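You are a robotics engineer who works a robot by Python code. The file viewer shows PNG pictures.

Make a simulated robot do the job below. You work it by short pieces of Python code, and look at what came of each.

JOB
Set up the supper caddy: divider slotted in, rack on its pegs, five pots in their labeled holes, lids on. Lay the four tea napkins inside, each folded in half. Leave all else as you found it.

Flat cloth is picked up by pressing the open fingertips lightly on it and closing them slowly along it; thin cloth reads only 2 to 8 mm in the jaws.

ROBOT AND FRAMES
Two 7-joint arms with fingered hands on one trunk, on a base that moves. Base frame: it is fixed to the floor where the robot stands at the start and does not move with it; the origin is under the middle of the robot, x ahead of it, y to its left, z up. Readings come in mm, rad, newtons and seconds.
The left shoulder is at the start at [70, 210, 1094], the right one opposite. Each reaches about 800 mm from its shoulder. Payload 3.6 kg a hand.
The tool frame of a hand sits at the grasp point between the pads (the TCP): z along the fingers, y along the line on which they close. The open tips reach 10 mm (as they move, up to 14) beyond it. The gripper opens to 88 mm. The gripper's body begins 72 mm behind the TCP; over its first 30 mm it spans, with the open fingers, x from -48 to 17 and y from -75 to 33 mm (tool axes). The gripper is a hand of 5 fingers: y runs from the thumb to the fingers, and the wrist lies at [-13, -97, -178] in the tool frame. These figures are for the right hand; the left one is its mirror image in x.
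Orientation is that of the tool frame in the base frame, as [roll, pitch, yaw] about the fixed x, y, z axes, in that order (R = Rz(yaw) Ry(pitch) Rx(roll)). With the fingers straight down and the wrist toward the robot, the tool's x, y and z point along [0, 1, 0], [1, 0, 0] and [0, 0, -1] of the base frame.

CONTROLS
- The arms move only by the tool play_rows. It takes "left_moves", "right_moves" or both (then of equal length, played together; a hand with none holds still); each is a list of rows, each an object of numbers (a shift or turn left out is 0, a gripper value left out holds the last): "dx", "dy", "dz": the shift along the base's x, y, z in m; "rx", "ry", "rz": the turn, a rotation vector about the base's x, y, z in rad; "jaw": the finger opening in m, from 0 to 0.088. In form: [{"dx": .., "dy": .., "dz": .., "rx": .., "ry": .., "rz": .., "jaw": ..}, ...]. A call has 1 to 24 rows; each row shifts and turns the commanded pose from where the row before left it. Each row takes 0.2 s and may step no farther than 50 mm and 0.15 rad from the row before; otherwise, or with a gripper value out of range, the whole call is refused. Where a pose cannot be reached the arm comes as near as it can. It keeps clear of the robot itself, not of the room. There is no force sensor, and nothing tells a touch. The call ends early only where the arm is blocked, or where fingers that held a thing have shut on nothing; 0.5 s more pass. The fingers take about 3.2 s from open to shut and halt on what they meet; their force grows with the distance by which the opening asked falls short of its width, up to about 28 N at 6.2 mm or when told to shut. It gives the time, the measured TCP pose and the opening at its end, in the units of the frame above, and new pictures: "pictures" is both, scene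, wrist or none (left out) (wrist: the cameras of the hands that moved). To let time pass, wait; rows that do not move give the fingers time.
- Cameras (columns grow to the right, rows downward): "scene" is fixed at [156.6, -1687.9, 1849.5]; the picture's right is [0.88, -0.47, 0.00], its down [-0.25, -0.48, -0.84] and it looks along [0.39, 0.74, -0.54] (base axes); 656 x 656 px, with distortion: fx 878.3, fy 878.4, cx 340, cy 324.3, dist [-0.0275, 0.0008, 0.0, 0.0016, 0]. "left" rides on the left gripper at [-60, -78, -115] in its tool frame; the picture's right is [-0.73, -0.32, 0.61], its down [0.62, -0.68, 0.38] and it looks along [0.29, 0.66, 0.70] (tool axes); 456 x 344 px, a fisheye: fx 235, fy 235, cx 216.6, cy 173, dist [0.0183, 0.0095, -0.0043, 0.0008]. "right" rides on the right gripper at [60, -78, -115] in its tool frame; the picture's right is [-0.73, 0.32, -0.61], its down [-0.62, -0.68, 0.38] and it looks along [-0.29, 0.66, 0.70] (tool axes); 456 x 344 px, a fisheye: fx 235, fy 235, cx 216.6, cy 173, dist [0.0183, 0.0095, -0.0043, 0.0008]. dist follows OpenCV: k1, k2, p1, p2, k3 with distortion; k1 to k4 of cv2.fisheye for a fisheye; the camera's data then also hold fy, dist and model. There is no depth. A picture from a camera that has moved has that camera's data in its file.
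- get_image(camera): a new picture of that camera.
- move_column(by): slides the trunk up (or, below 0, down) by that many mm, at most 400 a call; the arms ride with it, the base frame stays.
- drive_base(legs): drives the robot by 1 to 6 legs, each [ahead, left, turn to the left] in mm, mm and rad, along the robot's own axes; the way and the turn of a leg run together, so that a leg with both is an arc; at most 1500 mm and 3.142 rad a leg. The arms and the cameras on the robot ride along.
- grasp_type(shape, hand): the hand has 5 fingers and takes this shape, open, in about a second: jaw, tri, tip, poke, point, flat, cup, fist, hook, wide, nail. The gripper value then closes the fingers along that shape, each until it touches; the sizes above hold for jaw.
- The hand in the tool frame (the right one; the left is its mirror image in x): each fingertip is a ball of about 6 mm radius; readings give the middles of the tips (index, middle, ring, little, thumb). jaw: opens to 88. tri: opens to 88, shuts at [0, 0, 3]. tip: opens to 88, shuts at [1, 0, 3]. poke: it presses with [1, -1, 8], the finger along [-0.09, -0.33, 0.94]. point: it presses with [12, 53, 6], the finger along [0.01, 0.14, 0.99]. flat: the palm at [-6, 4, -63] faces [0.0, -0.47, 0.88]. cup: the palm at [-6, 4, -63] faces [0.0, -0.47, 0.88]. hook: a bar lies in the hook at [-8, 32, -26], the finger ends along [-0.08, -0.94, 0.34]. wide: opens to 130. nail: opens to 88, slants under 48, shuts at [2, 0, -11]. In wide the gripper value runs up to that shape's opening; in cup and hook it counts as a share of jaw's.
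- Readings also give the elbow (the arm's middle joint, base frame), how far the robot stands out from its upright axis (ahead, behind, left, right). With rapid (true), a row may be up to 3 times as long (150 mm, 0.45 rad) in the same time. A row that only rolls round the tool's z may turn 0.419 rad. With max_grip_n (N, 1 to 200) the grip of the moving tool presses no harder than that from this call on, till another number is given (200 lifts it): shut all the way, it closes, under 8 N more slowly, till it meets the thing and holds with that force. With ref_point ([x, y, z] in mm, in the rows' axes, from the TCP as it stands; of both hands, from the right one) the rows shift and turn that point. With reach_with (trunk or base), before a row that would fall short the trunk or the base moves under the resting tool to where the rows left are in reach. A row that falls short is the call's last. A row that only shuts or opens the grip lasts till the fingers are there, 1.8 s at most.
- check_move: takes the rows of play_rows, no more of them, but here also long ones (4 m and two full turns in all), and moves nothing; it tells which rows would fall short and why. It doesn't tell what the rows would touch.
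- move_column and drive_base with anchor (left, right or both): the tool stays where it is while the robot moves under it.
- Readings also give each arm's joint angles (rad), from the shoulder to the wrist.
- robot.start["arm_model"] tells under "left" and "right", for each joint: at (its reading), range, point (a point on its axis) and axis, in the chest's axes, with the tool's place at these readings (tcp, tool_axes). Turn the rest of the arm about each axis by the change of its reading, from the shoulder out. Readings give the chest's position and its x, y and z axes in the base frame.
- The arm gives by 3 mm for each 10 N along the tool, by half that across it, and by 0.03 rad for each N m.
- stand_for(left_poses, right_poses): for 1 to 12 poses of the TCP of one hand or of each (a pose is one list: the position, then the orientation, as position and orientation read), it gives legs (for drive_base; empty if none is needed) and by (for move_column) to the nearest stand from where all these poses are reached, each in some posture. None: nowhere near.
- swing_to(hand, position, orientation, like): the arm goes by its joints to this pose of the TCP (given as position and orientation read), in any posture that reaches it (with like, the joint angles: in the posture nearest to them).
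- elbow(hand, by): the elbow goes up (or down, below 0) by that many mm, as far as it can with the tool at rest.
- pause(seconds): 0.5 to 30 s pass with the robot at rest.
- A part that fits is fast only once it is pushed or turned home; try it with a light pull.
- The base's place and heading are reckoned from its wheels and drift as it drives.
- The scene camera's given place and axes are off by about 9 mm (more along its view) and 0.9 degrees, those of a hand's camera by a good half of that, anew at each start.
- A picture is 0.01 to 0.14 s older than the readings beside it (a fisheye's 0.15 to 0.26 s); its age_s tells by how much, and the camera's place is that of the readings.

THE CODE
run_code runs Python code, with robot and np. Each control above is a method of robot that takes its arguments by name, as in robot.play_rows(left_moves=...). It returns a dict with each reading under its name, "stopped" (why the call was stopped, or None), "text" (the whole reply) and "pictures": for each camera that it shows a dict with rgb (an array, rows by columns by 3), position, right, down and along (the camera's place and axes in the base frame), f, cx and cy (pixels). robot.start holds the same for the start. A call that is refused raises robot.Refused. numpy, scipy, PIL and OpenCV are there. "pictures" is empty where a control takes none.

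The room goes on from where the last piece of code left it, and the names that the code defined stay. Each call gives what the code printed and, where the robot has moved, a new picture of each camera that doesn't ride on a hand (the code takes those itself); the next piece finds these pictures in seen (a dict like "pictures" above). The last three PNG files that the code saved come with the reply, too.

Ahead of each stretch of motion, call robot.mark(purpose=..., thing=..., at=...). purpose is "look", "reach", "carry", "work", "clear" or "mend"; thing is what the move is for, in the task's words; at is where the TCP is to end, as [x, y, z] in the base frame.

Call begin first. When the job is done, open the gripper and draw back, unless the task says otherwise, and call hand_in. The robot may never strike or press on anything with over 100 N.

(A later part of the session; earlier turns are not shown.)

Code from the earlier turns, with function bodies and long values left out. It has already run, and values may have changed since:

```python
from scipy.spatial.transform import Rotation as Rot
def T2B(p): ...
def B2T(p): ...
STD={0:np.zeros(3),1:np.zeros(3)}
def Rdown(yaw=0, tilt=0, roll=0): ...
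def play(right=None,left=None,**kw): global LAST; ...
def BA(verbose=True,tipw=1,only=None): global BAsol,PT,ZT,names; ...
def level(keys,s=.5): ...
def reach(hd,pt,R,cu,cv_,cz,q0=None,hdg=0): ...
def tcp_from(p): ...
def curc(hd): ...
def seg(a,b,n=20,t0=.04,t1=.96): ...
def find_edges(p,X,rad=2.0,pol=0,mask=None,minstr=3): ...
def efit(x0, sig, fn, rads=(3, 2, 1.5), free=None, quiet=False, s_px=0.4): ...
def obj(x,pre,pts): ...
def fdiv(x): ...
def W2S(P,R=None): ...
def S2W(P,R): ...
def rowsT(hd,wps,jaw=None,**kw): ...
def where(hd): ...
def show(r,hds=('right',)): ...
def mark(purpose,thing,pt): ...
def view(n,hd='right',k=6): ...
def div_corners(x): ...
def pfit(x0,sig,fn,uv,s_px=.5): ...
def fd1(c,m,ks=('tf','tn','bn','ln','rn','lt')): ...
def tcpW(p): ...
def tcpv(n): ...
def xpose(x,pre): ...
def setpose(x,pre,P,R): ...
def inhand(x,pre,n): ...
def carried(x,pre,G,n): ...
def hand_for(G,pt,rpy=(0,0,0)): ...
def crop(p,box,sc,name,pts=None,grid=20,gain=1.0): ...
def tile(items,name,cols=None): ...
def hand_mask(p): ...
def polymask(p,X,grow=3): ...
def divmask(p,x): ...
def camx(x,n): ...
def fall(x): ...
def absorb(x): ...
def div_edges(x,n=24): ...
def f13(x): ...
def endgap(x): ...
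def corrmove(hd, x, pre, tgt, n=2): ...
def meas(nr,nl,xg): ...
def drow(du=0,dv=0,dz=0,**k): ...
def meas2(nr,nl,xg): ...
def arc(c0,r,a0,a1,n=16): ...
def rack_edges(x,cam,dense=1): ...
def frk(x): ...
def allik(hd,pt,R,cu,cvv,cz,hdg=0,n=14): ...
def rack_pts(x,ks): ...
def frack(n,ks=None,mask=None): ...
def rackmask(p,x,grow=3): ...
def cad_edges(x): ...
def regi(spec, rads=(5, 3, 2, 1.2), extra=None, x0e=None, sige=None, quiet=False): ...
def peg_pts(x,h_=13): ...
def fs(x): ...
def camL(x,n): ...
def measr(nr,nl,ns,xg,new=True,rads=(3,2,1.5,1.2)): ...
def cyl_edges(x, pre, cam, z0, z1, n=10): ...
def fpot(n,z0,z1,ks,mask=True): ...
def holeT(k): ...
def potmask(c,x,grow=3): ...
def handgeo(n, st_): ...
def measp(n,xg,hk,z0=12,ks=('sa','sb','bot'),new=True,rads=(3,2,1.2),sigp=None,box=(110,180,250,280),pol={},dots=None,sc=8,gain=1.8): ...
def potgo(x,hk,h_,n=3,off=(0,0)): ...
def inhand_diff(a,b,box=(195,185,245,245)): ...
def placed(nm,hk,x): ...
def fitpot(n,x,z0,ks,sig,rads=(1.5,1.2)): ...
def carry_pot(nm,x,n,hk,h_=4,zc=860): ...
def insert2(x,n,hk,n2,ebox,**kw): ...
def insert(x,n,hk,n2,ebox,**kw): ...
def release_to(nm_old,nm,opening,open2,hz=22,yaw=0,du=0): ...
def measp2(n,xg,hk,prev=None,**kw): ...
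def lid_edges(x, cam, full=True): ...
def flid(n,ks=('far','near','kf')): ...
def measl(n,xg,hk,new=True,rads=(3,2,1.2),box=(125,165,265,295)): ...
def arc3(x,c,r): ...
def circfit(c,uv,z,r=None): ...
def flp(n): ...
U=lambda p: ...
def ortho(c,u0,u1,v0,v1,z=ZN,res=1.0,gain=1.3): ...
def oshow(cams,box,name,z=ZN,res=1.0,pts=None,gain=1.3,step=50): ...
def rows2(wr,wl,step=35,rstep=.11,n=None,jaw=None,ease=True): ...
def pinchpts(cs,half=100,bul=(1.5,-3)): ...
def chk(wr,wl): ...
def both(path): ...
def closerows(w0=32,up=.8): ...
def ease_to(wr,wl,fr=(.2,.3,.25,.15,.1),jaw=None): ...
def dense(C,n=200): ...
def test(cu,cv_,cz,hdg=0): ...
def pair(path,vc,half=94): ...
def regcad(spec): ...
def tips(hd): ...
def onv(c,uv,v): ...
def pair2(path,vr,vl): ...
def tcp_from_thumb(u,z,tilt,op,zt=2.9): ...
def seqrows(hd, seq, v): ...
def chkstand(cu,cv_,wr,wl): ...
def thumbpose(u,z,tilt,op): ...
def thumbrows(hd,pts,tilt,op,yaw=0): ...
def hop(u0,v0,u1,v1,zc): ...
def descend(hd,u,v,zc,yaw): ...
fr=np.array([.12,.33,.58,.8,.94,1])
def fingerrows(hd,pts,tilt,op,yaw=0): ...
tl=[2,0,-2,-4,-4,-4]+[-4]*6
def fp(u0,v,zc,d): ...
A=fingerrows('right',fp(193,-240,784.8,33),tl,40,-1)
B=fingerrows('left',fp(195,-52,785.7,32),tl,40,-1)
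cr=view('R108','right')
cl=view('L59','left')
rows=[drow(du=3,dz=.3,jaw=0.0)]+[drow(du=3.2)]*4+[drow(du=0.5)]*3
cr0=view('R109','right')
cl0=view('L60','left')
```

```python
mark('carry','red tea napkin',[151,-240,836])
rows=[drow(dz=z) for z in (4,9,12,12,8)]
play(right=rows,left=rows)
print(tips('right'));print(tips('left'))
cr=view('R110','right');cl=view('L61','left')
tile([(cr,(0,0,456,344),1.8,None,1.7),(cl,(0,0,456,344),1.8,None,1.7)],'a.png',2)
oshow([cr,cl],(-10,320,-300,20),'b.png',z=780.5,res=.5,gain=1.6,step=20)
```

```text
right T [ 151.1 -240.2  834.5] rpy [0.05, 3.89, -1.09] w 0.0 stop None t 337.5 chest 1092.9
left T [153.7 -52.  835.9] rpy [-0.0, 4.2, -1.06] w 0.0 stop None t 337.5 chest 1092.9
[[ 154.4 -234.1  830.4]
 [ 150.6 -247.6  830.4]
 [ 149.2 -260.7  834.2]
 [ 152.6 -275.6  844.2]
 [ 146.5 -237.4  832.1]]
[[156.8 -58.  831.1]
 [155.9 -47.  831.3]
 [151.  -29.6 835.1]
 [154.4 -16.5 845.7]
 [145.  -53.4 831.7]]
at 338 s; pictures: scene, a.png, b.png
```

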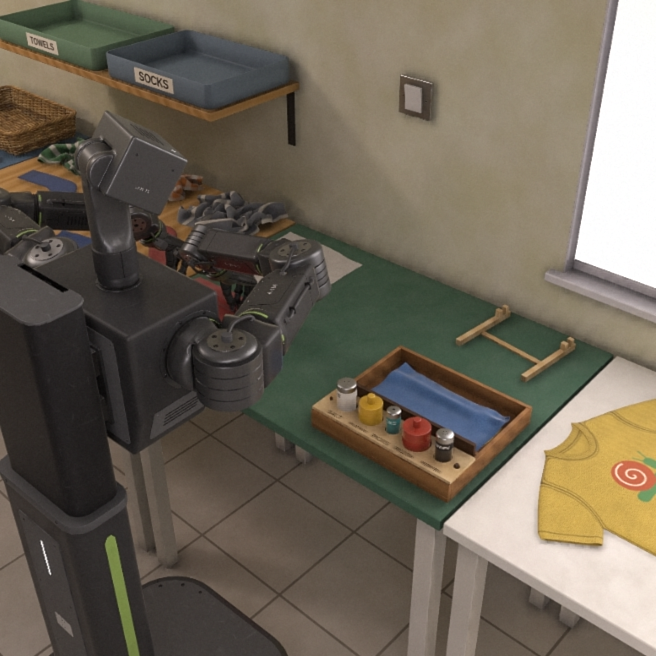

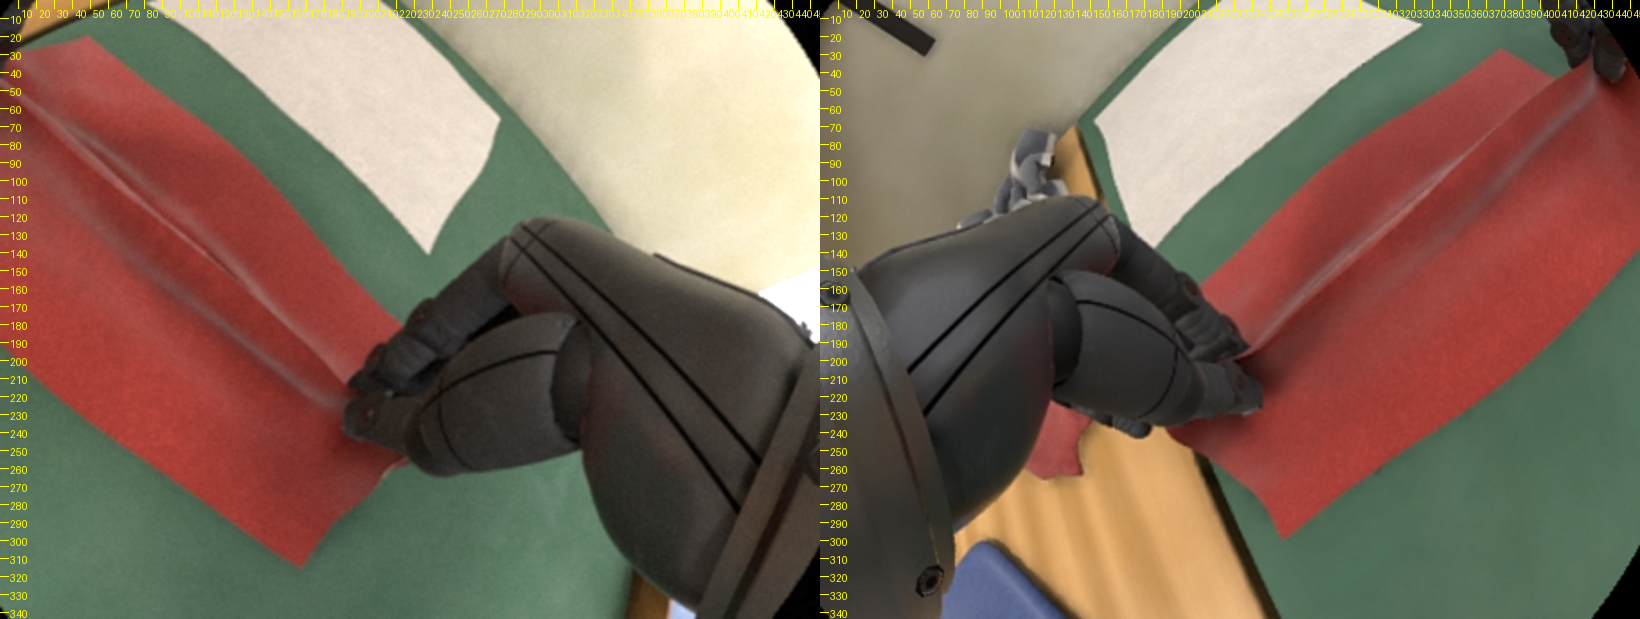

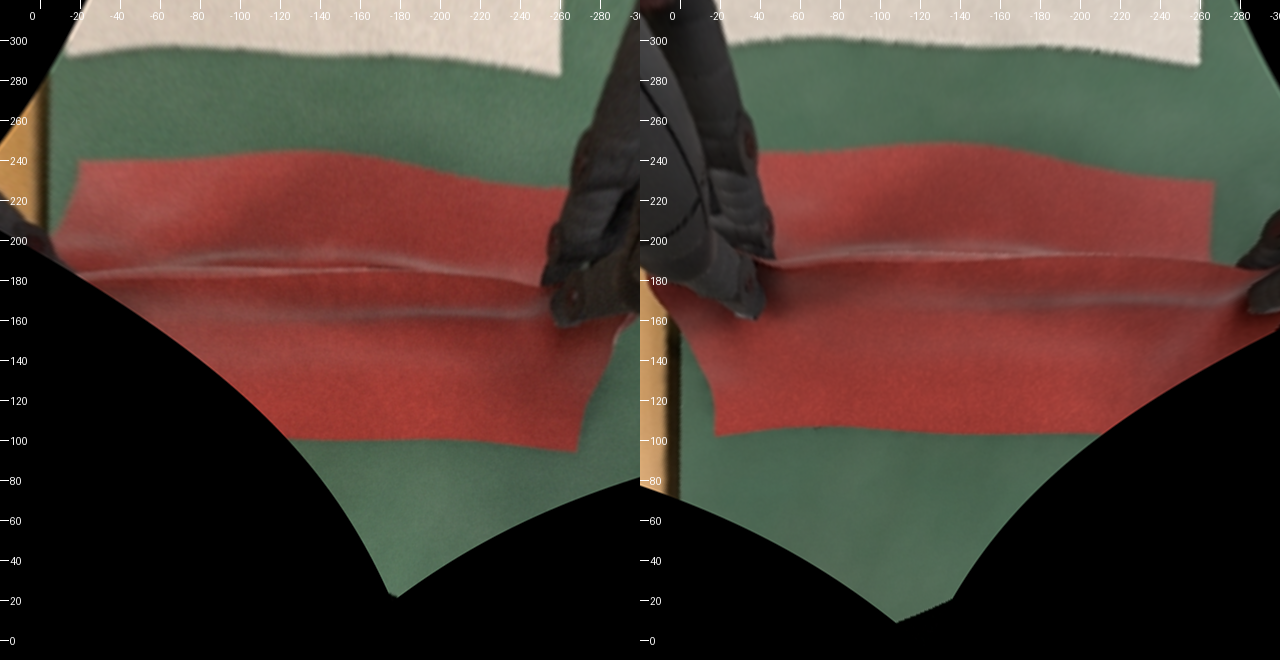

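```python
for t in (16,12,10):
    w=lambda v:[([thumbpose(u,785,t,88)[0],v,thumbpose(u,785,t,88)[1]],Rdown(-1,t)) for u in (150,100,45)]
    print('tilt',t);chk([([168,-240,793],Rdown(-1,2))]+w(-240),[([172,-52,793],Rdown(-1,2))]+w(-52))
```

```text
tilt 16
right hand would fall short: row 3, 4 (row 3: joint 2, 6 at its end (1 is at the shoulder); short by 14.0 mm and 0.0 rad; no clear posture reaches the last pose from here; it does with the base 0.0 mm ahead and 100.0 to the left; it does with the tool turned by [-0.087, 0.244, 0.0] rad about the base axes; with reach_with the robot looks for a place from which the rows are in reach)
tilt 12
right hand would fall short: row 4 (row 4: joint 2, 6 at its end (1 is at the shoulder); short by 47.0 mm and 0.0 rad; no clear posture reaches the last pose from here; it does with the base 0.0 mm ahead and 100.0 to the left; it does with the tool turned by [-0.087, 0.244, 0.0] rad about the base axes; with reach_with the robot looks for a place from which the rows are in reach)
tilt 10
right hand would fall short: row 4 (row 4: joint 2, 6 at its end (1 is at the shoulder); short by 37.0 mm and 0.0 rad; no clear posture reaches the last pose from here; it does with the base 0.0 mm ahead and 100.0 to the left; it does with the tool turned by [-0.087, 0.244, 0.0] rad about the base axes; with reach_with the robot looks for a place from which the rows are in reach)
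at 338 s; pictures: scene
```

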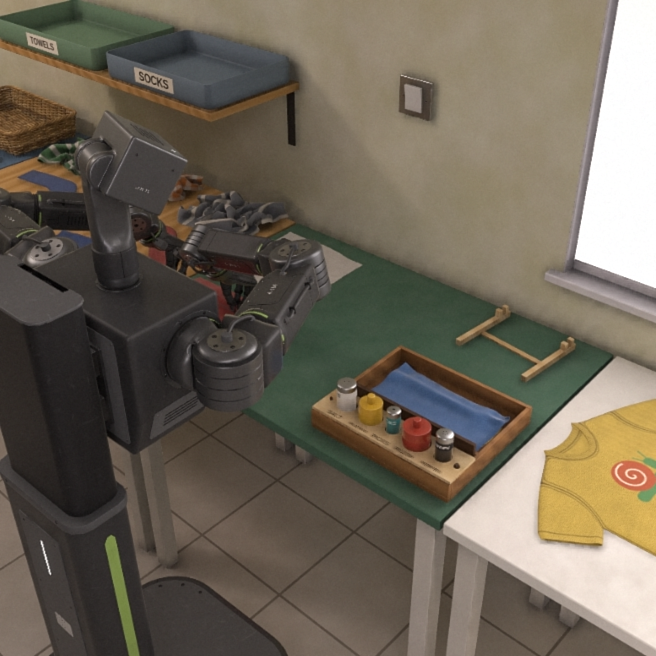

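```python
mark('mend','red tea napkin',[151,-240,835])
LAST=robot.drive_base(legs=[[-35.0,110.0,0.0]],anchor='both')
STD[7]=STD[6].copy();SN=7
print(LAST['stopped'],B2T(S2W(np.array(LAST['chest position']),np.eye(3))[0]),where('right'),where('left'))
cr=view('R111','right');cl=view('L62','left')
oshow([cr,cl],(-10,320,-300,20),'b.png',z=780.5,res=.5,gain=1.6,step=20)
w=lambda v:[([thumbpose(u,785,16,88)[0],v,thumbpose(u,785,16,88)[1]],Rdown(-1,16)) for u in (150,100,30)]+[([95,v,789],Rdown(-1,4))]
chk([([168,-240,793],Rdown(-1,2))]+w(-240),[([172,-52,793],Rdown(-1,2))]+w(-52))
```

```text
None [-341.  -341.1 1092.9] (array([ 151.8, -241.5,  835. ]), array([ 0.1,  3.9, -1.1])) (array([154.3, -53.2, 836. ]), array([ 0.1,  4.2, -1. ]))
every row is in reach
at 341 s; pictures: scene, b.png
```

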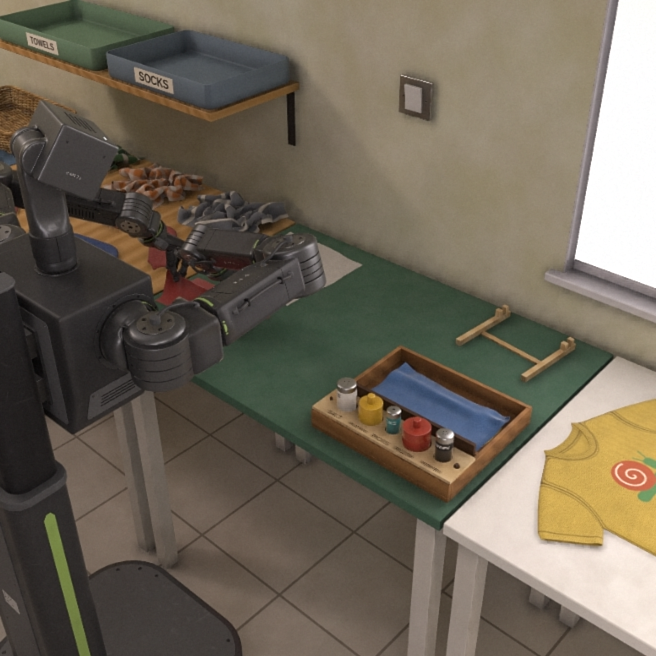

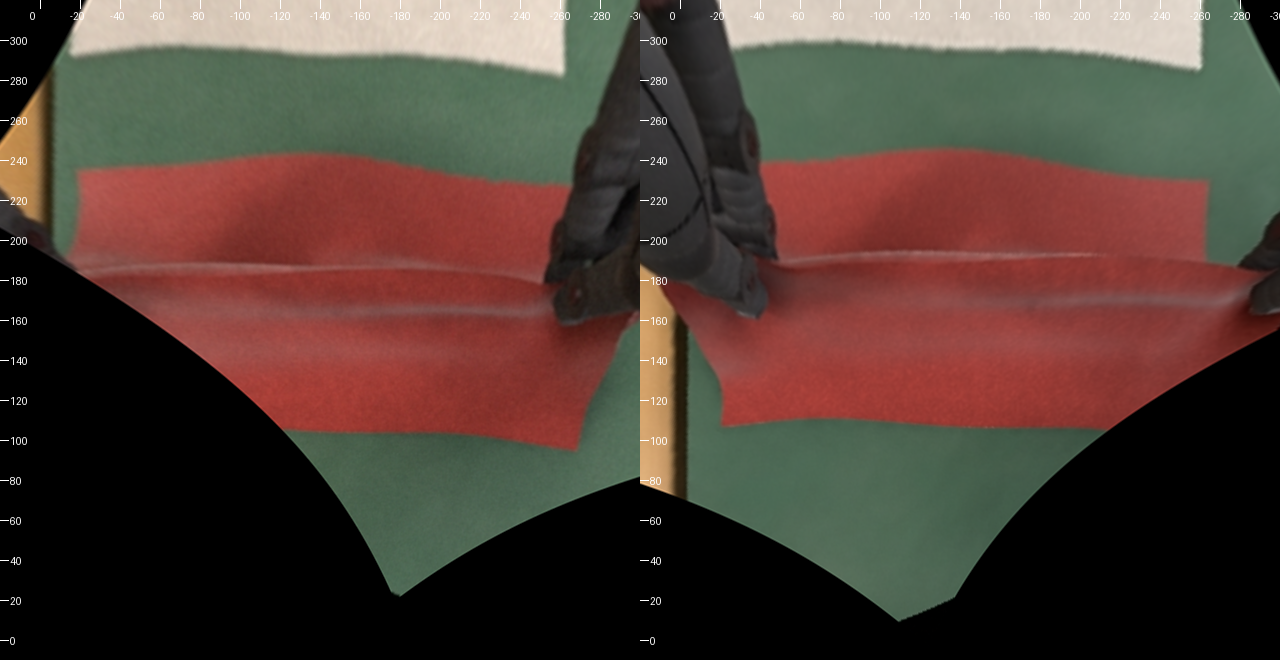

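```python
mark('mend','red tea napkin',[165,-241,790])
sr=[(159,829,-3,None),(167,817,-1,None),(173,803,1,None),(175,793,3,None),(175,789.0,3,None)]
sl=[(162,830,-3,None),(170,818,-1,None),(177,804,1,None),(179,794,3,None),(179,790.2,3,None)]
def seqrows(hd,seq,v,yaw=0):
    P,R=curc(hd);rows=[]
    for u,z,t,j in seq:
        Q,S=W2S(T2B([u,v,z]),Rdown(yaw,t));d=(Q-P)/1000;rv=Rot.from_matrix(S@R.T).as_rotvec()
        r=dict(zip(['dx','dy','dz','rx','ry','rz'],map(float,[*d,*rv])))
        if j is not None: r['jaw']=float(j)/1000
        rows.append(r);P,R=Q,S
    return rows
play(right=seqrows('right',sr,-241.5,-1),left=seqrows('left',sl,-53,-1))
print(tips('right'));print(tips('left'))
cr0=view('R112','right');cl0=view('L63','left')
rows=[drow(du=-3,jaw=.026),drow(du=-4),drow(du=-4),drow(du=-2),drow()]
play(right=rows,left=rows)
print(tips('right'));print(tips('left'))
cr=view('R113','right');cl=view('L64','left');cs=view('S28','scene')
tile([(cr0,(0,0,456,344),1.8,None,1.7),(cl0,(0,0,456,344),1.8,None,1.7),(cr,(0,0,456,344),1.8,None,1.7),(cl,(0,0,456,344),1.8,None,1.7)],'a.png',2)
oshow([cr,cl],(-10,320,-300,20),'b.png',z=780.5,res=.5,gain=1.6,step=20)
```

```text
right T [ 174.6 -240.9  792.2] rpy [0.08, -3.15, -1.03] w 0.0 stop None t 341.9 chest 1093.4
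left T [178.3 -53.3 792.3] rpy [-0.21, -3.12, -1.01] w 0.0 stop None t 341.9 chest 1093.4
[[ 178.4 -234.9  788.5]
 [ 174.6 -248.3  787.9]
 [ 172.8 -261.5  791.5]
 [ 175.  -276.3  802. ]
 [ 170.4 -238.1  789.1]]
[[181.8 -59.3 788.3]
 [180.8 -48.2 788.4]
 [175.6 -30.8 791.4]
 [177.5 -17.6 802.3]
 [170.  -54.6 787.4]]
right T [ 163.  -240.7  791.4] rpy [0.01, -3.08, -1.09] w 29.4 stop None t 343.8 chest 1093.1
left T [165.4 -52.9 790.4] rpy [-0.14, -3.0, -1.01] w 19.8 stop None t 343.8 chest 1093.1
[[ 183.3 -235.5  788.6]
 [ 182.7 -249.1  789.3]
 [ 181.6 -263.1  791.8]
 [ 183.4 -276.   802. ]
 [ 143.5 -239.5  788.1]]
[[172.9 -57.5 788.9]
 [177.  -43.3 789.2]
 [176.5 -30.6 790.5]
 [179.  -16.8 800.8]
 [159.9 -54.8 791.8]]
at 345 s; pictures: scene, a.png, b.png
```

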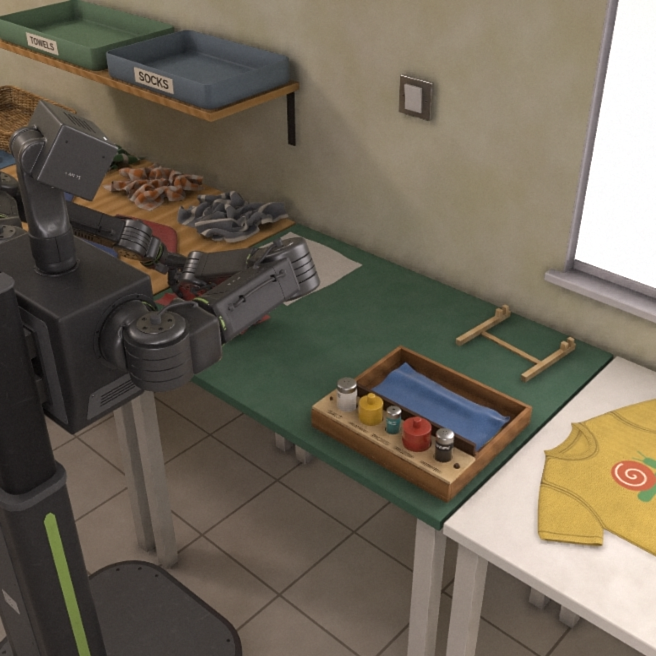

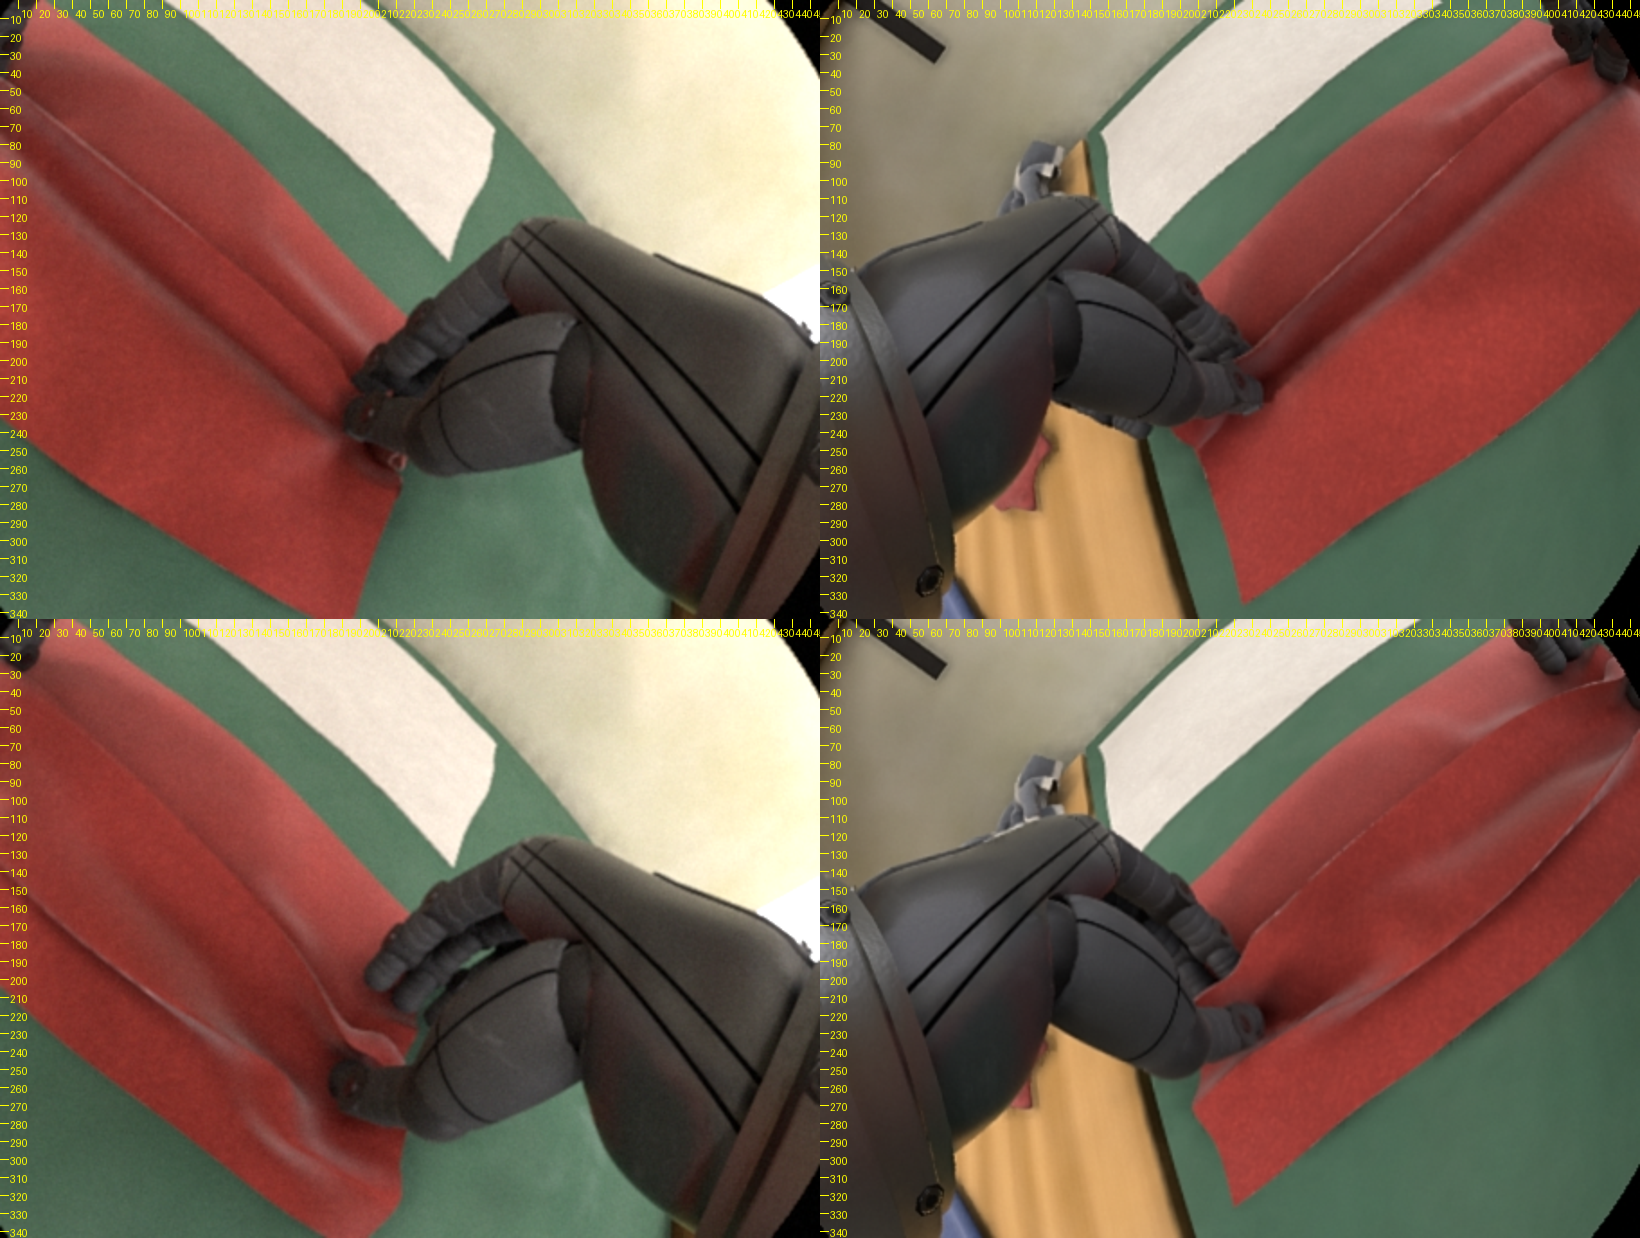

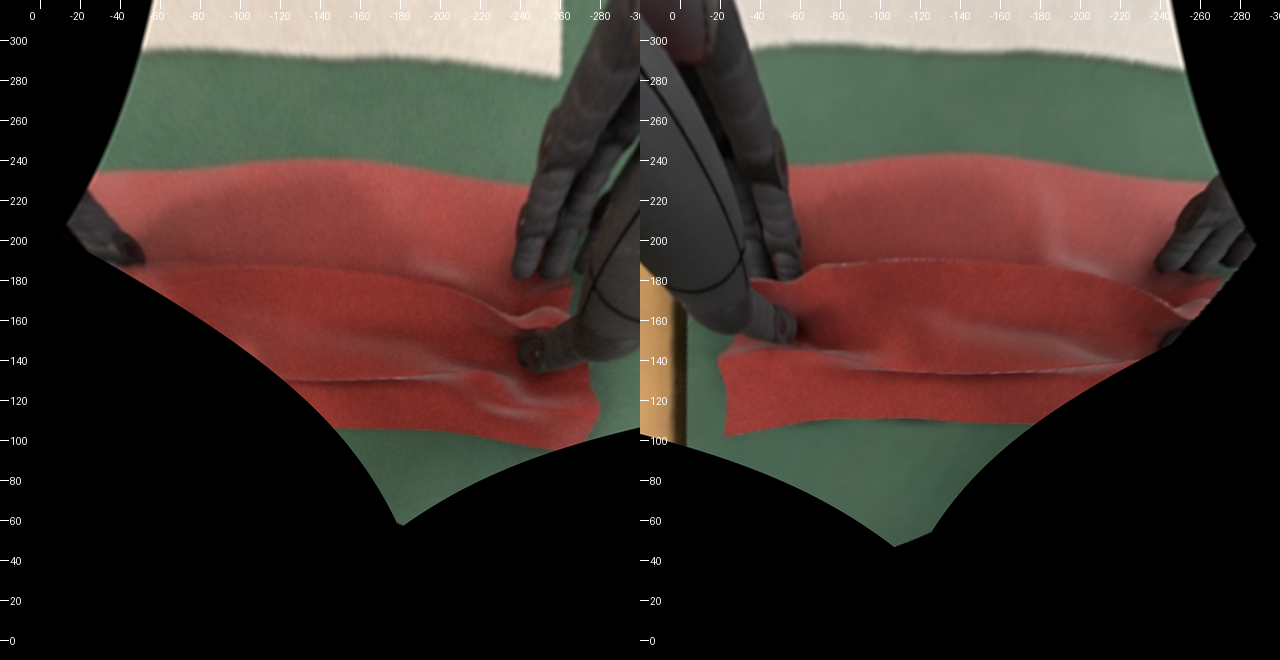

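```python
w=lambda v,u1:[([thumbpose(u,785,16,88)[0],v,thumbpose(u,785,16,88)[1]],Rdown(-1,16)) for u in (125,60,u1)]
chk(w(-240,-2),w(-53,8))
```

```text
every row is in reach
at 345 s; pictures: scene
```

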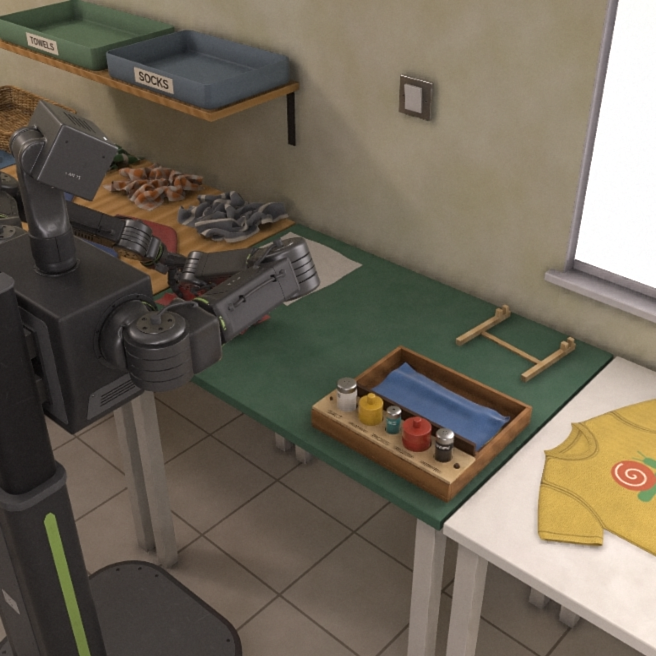

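```python
mark('mend','red tea napkin',[50,-240,800])
ur,z1=thumbpose(117,806,16,88);ul,_=thumbpose(126,806,16,88)
A,B=rows2([([163,-240,812],Rdown(-1,7)),([ur,-238,z1],Rdown(-1,16))],[([165,-53,812],Rdown(-1,7)),([ul,-55,z1],Rdown(-1,16))],n=8)
A[1]['jaw']=B[1]['jaw']=.088
play(right=A,left=B)
fr9=np.array([.04,.13,.25,.38,.51,.64,.77,.88,.96,1])
zr,zl=784.6,785.4
pr_=[(117,-238,796),(117,-238,788),(117,-238,zr)]+[(117-119*f,-238,zr) for f in fr9]
pl_=[(126,-55,796),(126,-55,789),(126,-55,zl)]+[(126-121*f,-55,zl) for f in fr9]
play(right=thumbrows('right',pr_,16,88,-1),left=thumbrows('left',pl_,16,88,-1))
cr=view('R114','right');cl=view('L65','left');cs=view('S29','scene')
print(tips('right'));print(tips('left'))
tile([(cr,(0,0,456,344),1.8,None,1.7),(cl,(0,0,456,344),1.8,None,1.7)],'a.png',2)
oshow([cr,cl],(-50,280,-300,20),'b.png',z=780.5,res=.5,gain=1.6,step=20)
```

```text
right T [ 164.5 -238.1  818.3] rpy [-0.17, -15.82, -1.03] w 88.0 stop None t 347.4 chest 1092.6
left T [174.6 -54.5 821. ] rpy [0.04, -16.11, -0.97] w 83.2 stop None t 347.4 chest 1092.6
right T [  47.2 -238.8  800.4] rpy [0.11, -15.94, -1.07] w 86.1 stop None t 350.6 chest 1093.8
left T [ 52.8 -55.5 801.1] rpy [0.03, -15.78, -1.0] w 85.8 stop None t 350.6 chest 1093.8
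[[  97.1 -233.3  812.3]
 [  95.2 -247.1  811. ]
 [  95.  -261.6  813.1]
 [  88.1 -274.3  827.8]
 [  -1.3 -236.7  786.1]]
[[ 99.6 -61.8 812.1]
 [101.2 -47.5 810.4]
 [101.7 -33.9 813.9]
 [ 93.6 -20.7 828.2]
 [  3.5 -55.1 786. ]]
at 351 s; pictures: scene, a.png, b.png
```

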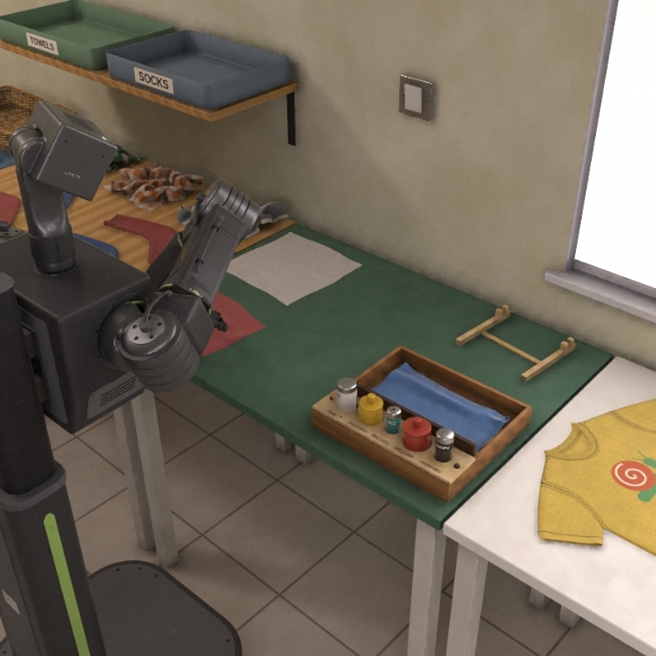

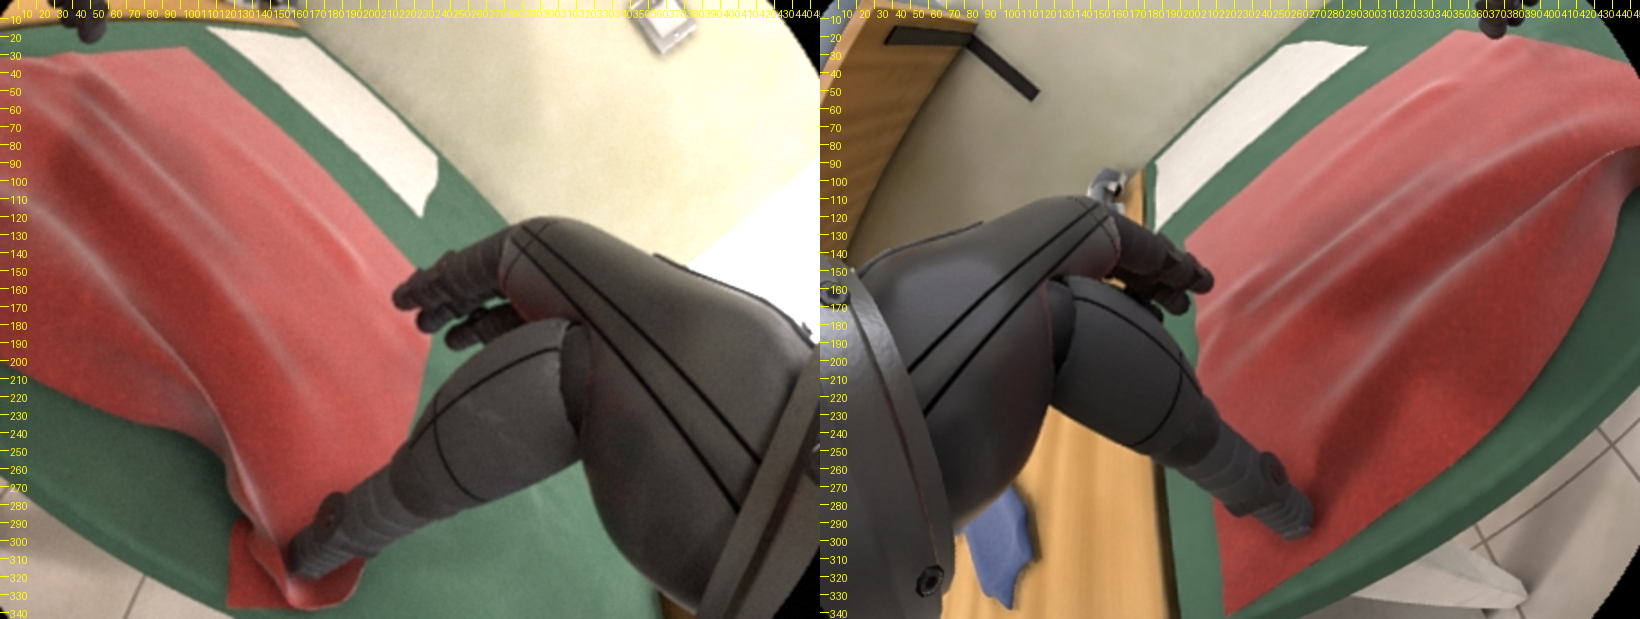

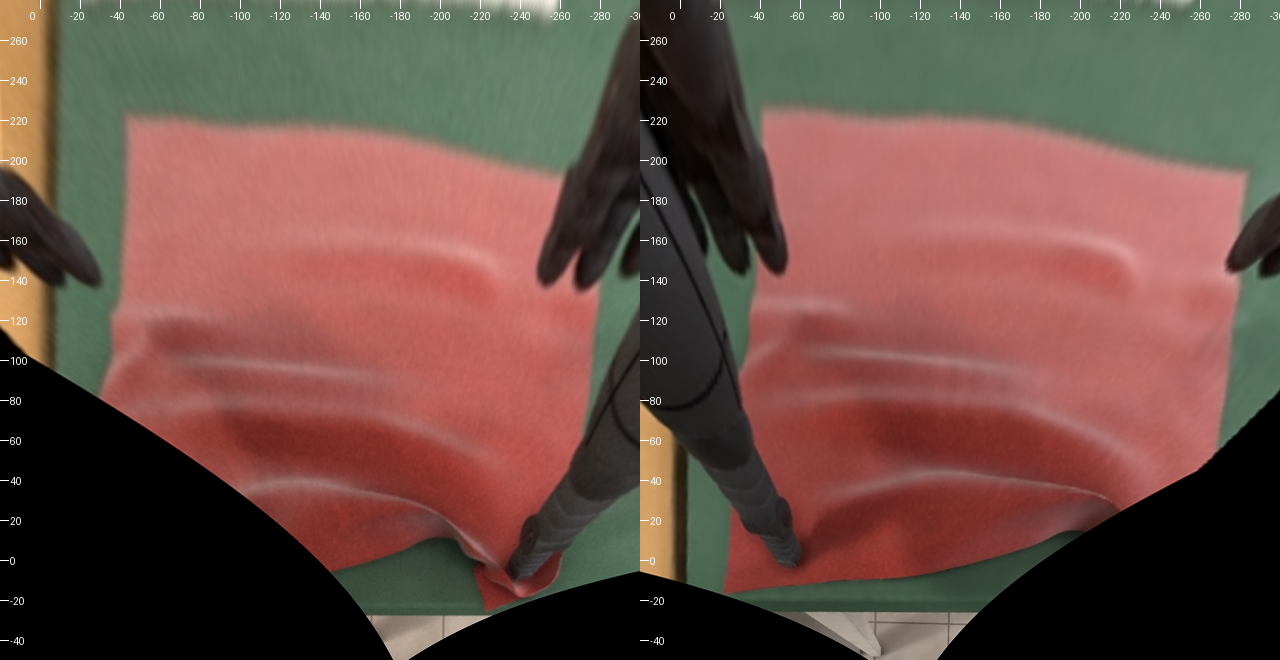

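```python
mark('reach','red tea napkin',[80,-241,789])
tl=[16,13,9,5,2,.7,.7,.7,.7];op=[88,82,76,70,66,64,64,64,64]
def hop(u0,v0,u1,v1,zc):
    f=np.array([0,.2,.5,.8,.96,1,1,1,1]);z=[794,803,807,806,801,795,zc+3.5,zc+.8,zc]
    return [(u0+(u1-u0)*a,v0+(v1-v0)*a,b) for a,b in zip(f,z)]
A=thumbrows('right',hop(-1,-237,32,-236,785.2),tl,op,-6);B=thumbrows('left',hop(4,-55,67,-58,785.4),tl,op,-6)
A[0]['jaw']=B[0]['jaw']=.064
play(right=A,left=B)
print(thumbpose(32,785.2,.7,64),thumbpose(67,785.4,.7,64))
print(tips('right'));print(tips('left'))
cr=view('R115','right');cl=view('L66','left')
tile([(cr,(0,0,456,344),1.8,None,1.7),(cl,(0,0,456,344),1.8,None,1.7)],'a.png',2)
oshow([cr,cl],(-50,280,-300,20),'b.png',z=780.5,res=.5,gain=1.6,step=20)
```

```text
right T [  47.2 -238.7  801. ] rpy [0.1, -15.86, -1.07] w 70.1 stop None t 351.6 chest 1093.8
left T [ 52.4 -60.  808.2] rpy [0.03, -16.35, -5.76] w 70.4 stop None t 351.6 chest 1093.8
(np.float64(70.46988282006481), np.float64(787.9001881064999)) (np.float64(105.46988282006481), np.float64(788.1001881064998))
[[  85.9 -232.8  807.3]
 [  86.8 -247.7  807.5]
 [  85.5 -261.8  810.1]
 [  82.5 -274.6  823.4]
 [  11.1 -236.3  787.8]]
[[ 86.2 -68.6 814.4]
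 [ 87.6 -54.4 816. ]
 [ 88.  -41.3 818.2]
 [ 87.3 -27.9 828.7]
 [ 16.4 -56.9 793.2]]
at 352 s; pictures: scene, a.png, b.png
```

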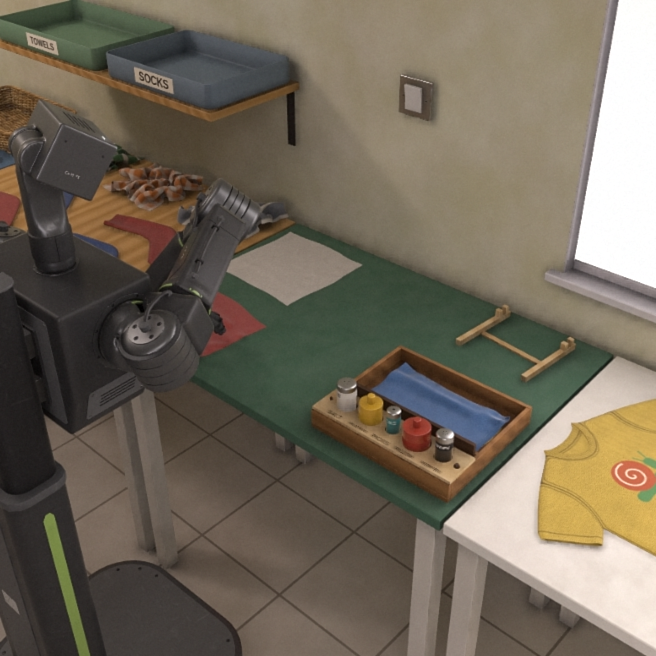

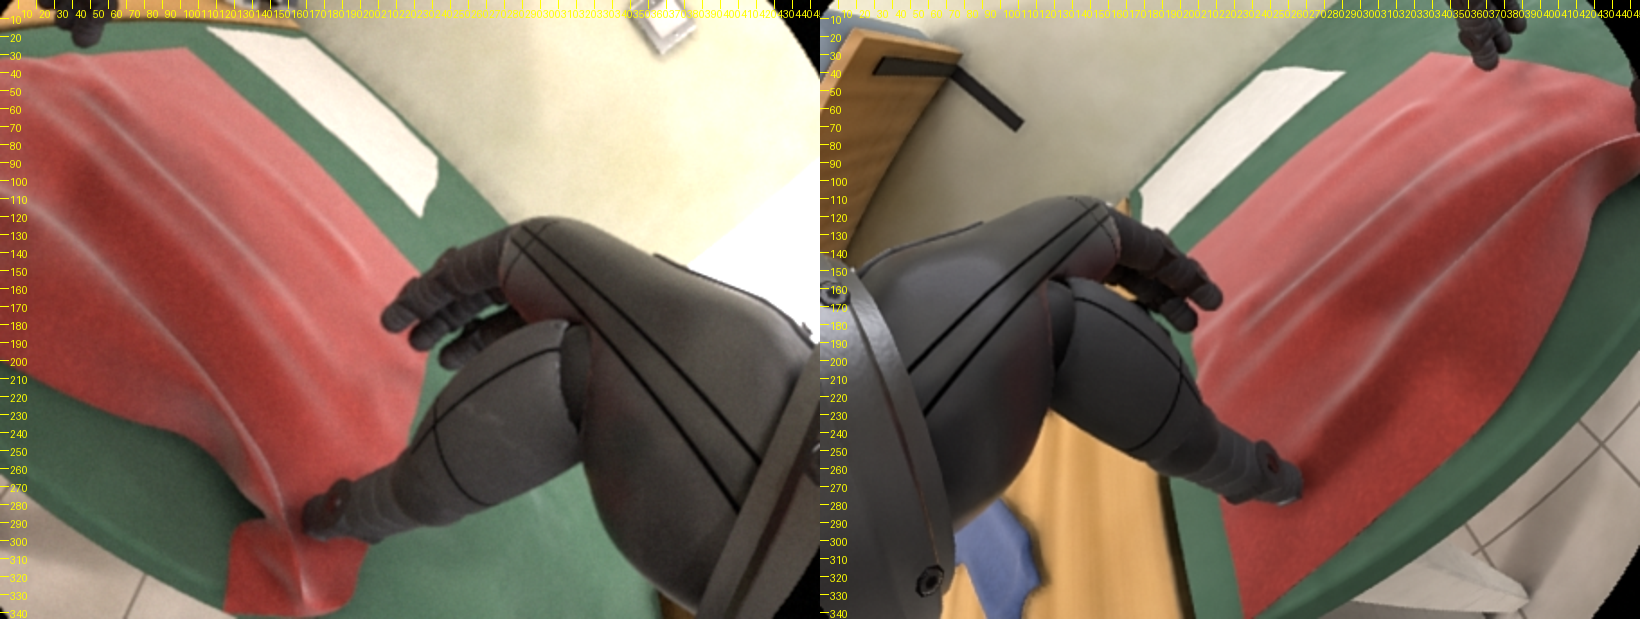

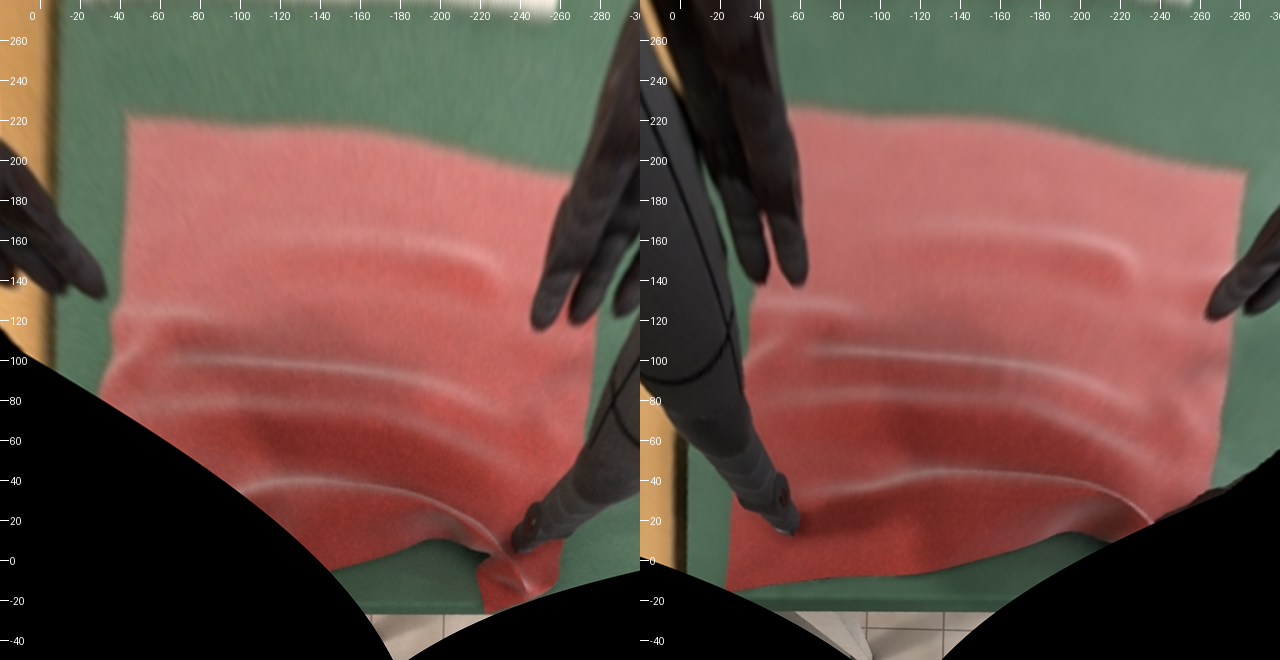

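```python
print(LAST['text'])
print(curc('right'),curc('left'))
```

```text
t: 351.6
left_position: [523.9, -46.4, 808.2]
left_orientation: [2.855, 0.0, 1.855]
left_grip_width: 70.4
left_shape: jaw
left_fingertips: [[-4.6, 36.0, 4.1], [9.7, 36.4, 2.6], [22.8, 36.1, 0.2], [36.0, 37.1, -10.4], [0.0, -37.8, 4.5]]
left_joint angles: [1.36, 1.578, -2.018, 2.477, -0.023, -0.82, 1.52]
left_elbow: [153.0, 57.0, 1077.0]
right_position: [587.7, -211.8, 800.8]
right_orientation: [2.866, -0.002, 1.938]
right_grip_width: 70.1
right_shape: jaw
right_fingertips: [[5.6, 38.2, 4.1], [-9.3, 39.4, 4.2], [-23.4, 39.1, 1.3], [-36.2, 40.1, -12.2], [0.6, -39.0, 2.5]]
right_joint angles: [1.92, -0.387, -2.274, 1.96, -2.229, 1.41, -0.532]
right_elbow: [602.0, -399.0, 1171.0]
right hand out of reach, approached as far as the arm can: row 1 (row 1: the arm would meet the robot's body; short by 9.0 mm and 0.087 rad)
left joints allow a turn about the tool's z of: [0.349, -0.175]
right joints allow a turn about the tool's z of: [0.0, -2.443]
trunk travel left (down, up): [-629.0, 311.0]
robot x, y, heading: [264.0, -456.0, 0.387]
stands out: [450.0, 270.0, 580.0, 280.0]
chest position: [264.8, -454.0, 1093.8]
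chest axes: [[0.9263, 0.3767, -0.0018], [-0.3767, 0.9263, -0.0019], [0.001, 0.0024, 1.0]]
(array([ 587.4, -213. ,  801. ]), array([[-0.4,  0.9,  0.3],
       [ 0.9,  0.3,  0.1],
       [ 0. ,  0.3, -1. ]])) (array([524.9, -45.6, 808.2]), array([[-0.3,  0.9,  0.3],
       [ 1. ,  0.3,  0.1],
       [ 0. ,  0.3, -1. ]]))
at 352 s; pictures: none, as the robot has not moved
```

```python
for y in (-6,-3):
    print(y);chk([([54,-238,812],Rdown(-1,9)),([76,-240,800],Rdown(y,1)),([78,-241,788],Rdown(y,.7)),([90,-242,788],Rdown(y,.7)),([110,-243,900],Rdown(y,0))],[([70,-60,812],Rdown(-6,9)),([100,-62,800],Rdown(-6,1)),([105,-62,788],Rdown(-6,.7)),([115,-63,788],Rdown(-6,.7)),([125,-60,900],Rdown(-6,0))])
```

```text
-6
every row is in reach
-3
every row is in reach
at 352 s; pictures: scene
```

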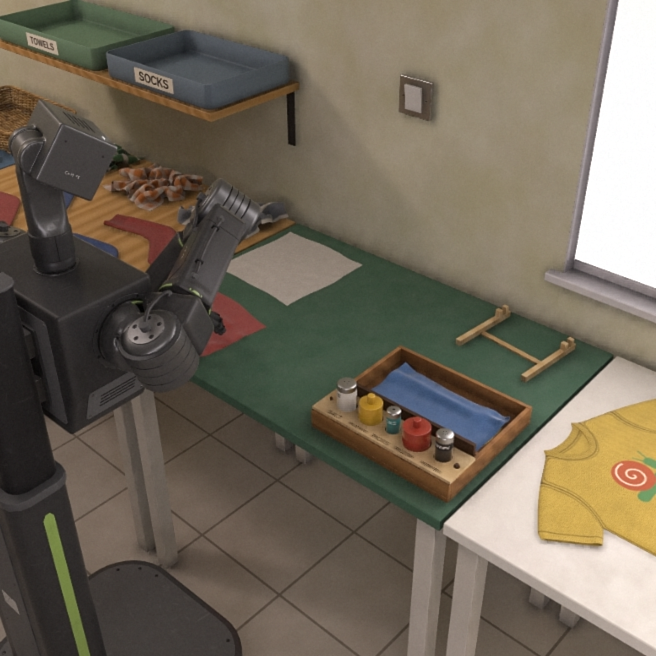

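```python
wr=[([52,-238,811],Rdown(-1,11)),([72,-240,805],Rdown(-4,3)),([75,-240.5,796],Rdown(-6,.7)),([75,-240.5,788.2],Rdown(-6,.7))]
wl=[([68,-60,816],Rdown(-6,11)),([100,-62,807],Rdown(-6,3)),([105.5,-62,796],Rdown(-6,.7)),([105.5,-62,788.4],Rdown(-6,.7))]
A,B=rows2(wr,wl,n=9);A[0]['jaw']=B[0]['jaw']=.062
play(right=A+[drow()],left=B+[drow()])
print(tips('right'));print(tips('left'))
cr=view('R116','right');cl=view('L67','left')
tile([(cr,(0,0,456,344),1.8,None,1.7),(cl,(0,0,456,344),1.8,None,1.7)],'a.png',2)
oshow([cr,cl],(-50,280,-300,20),'b.png',z=780.5,res=.5,gain=1.6,step=20)
```

```text
right T [  74.5 -240.8  789.6] rpy [0.16, -1.01, -6.1] w 61.8 stop None t 354.0 chest 1091.0
left T [104.6 -62.4 790.1] rpy [-0.14, -0.56, -6.21] w 61.4 stop None t 354.0 chest 1091.0
[[ 112.4 -238.3  786.5]
 [ 111.5 -252.9  787. ]
 [ 110.3 -266.5  789.7]
 [ 107.8 -278.3  800.8]
 [  37.  -235.4  786.7]]
[[139.7 -71.7 787.7]
 [140.7 -57.1 787.6]
 [142.5 -44.  790.7]
 [145.3 -31.6 801.3]
 [ 66.6 -59.4 786.9]]
at 354 s; pictures: scene, a.png, b.png
```

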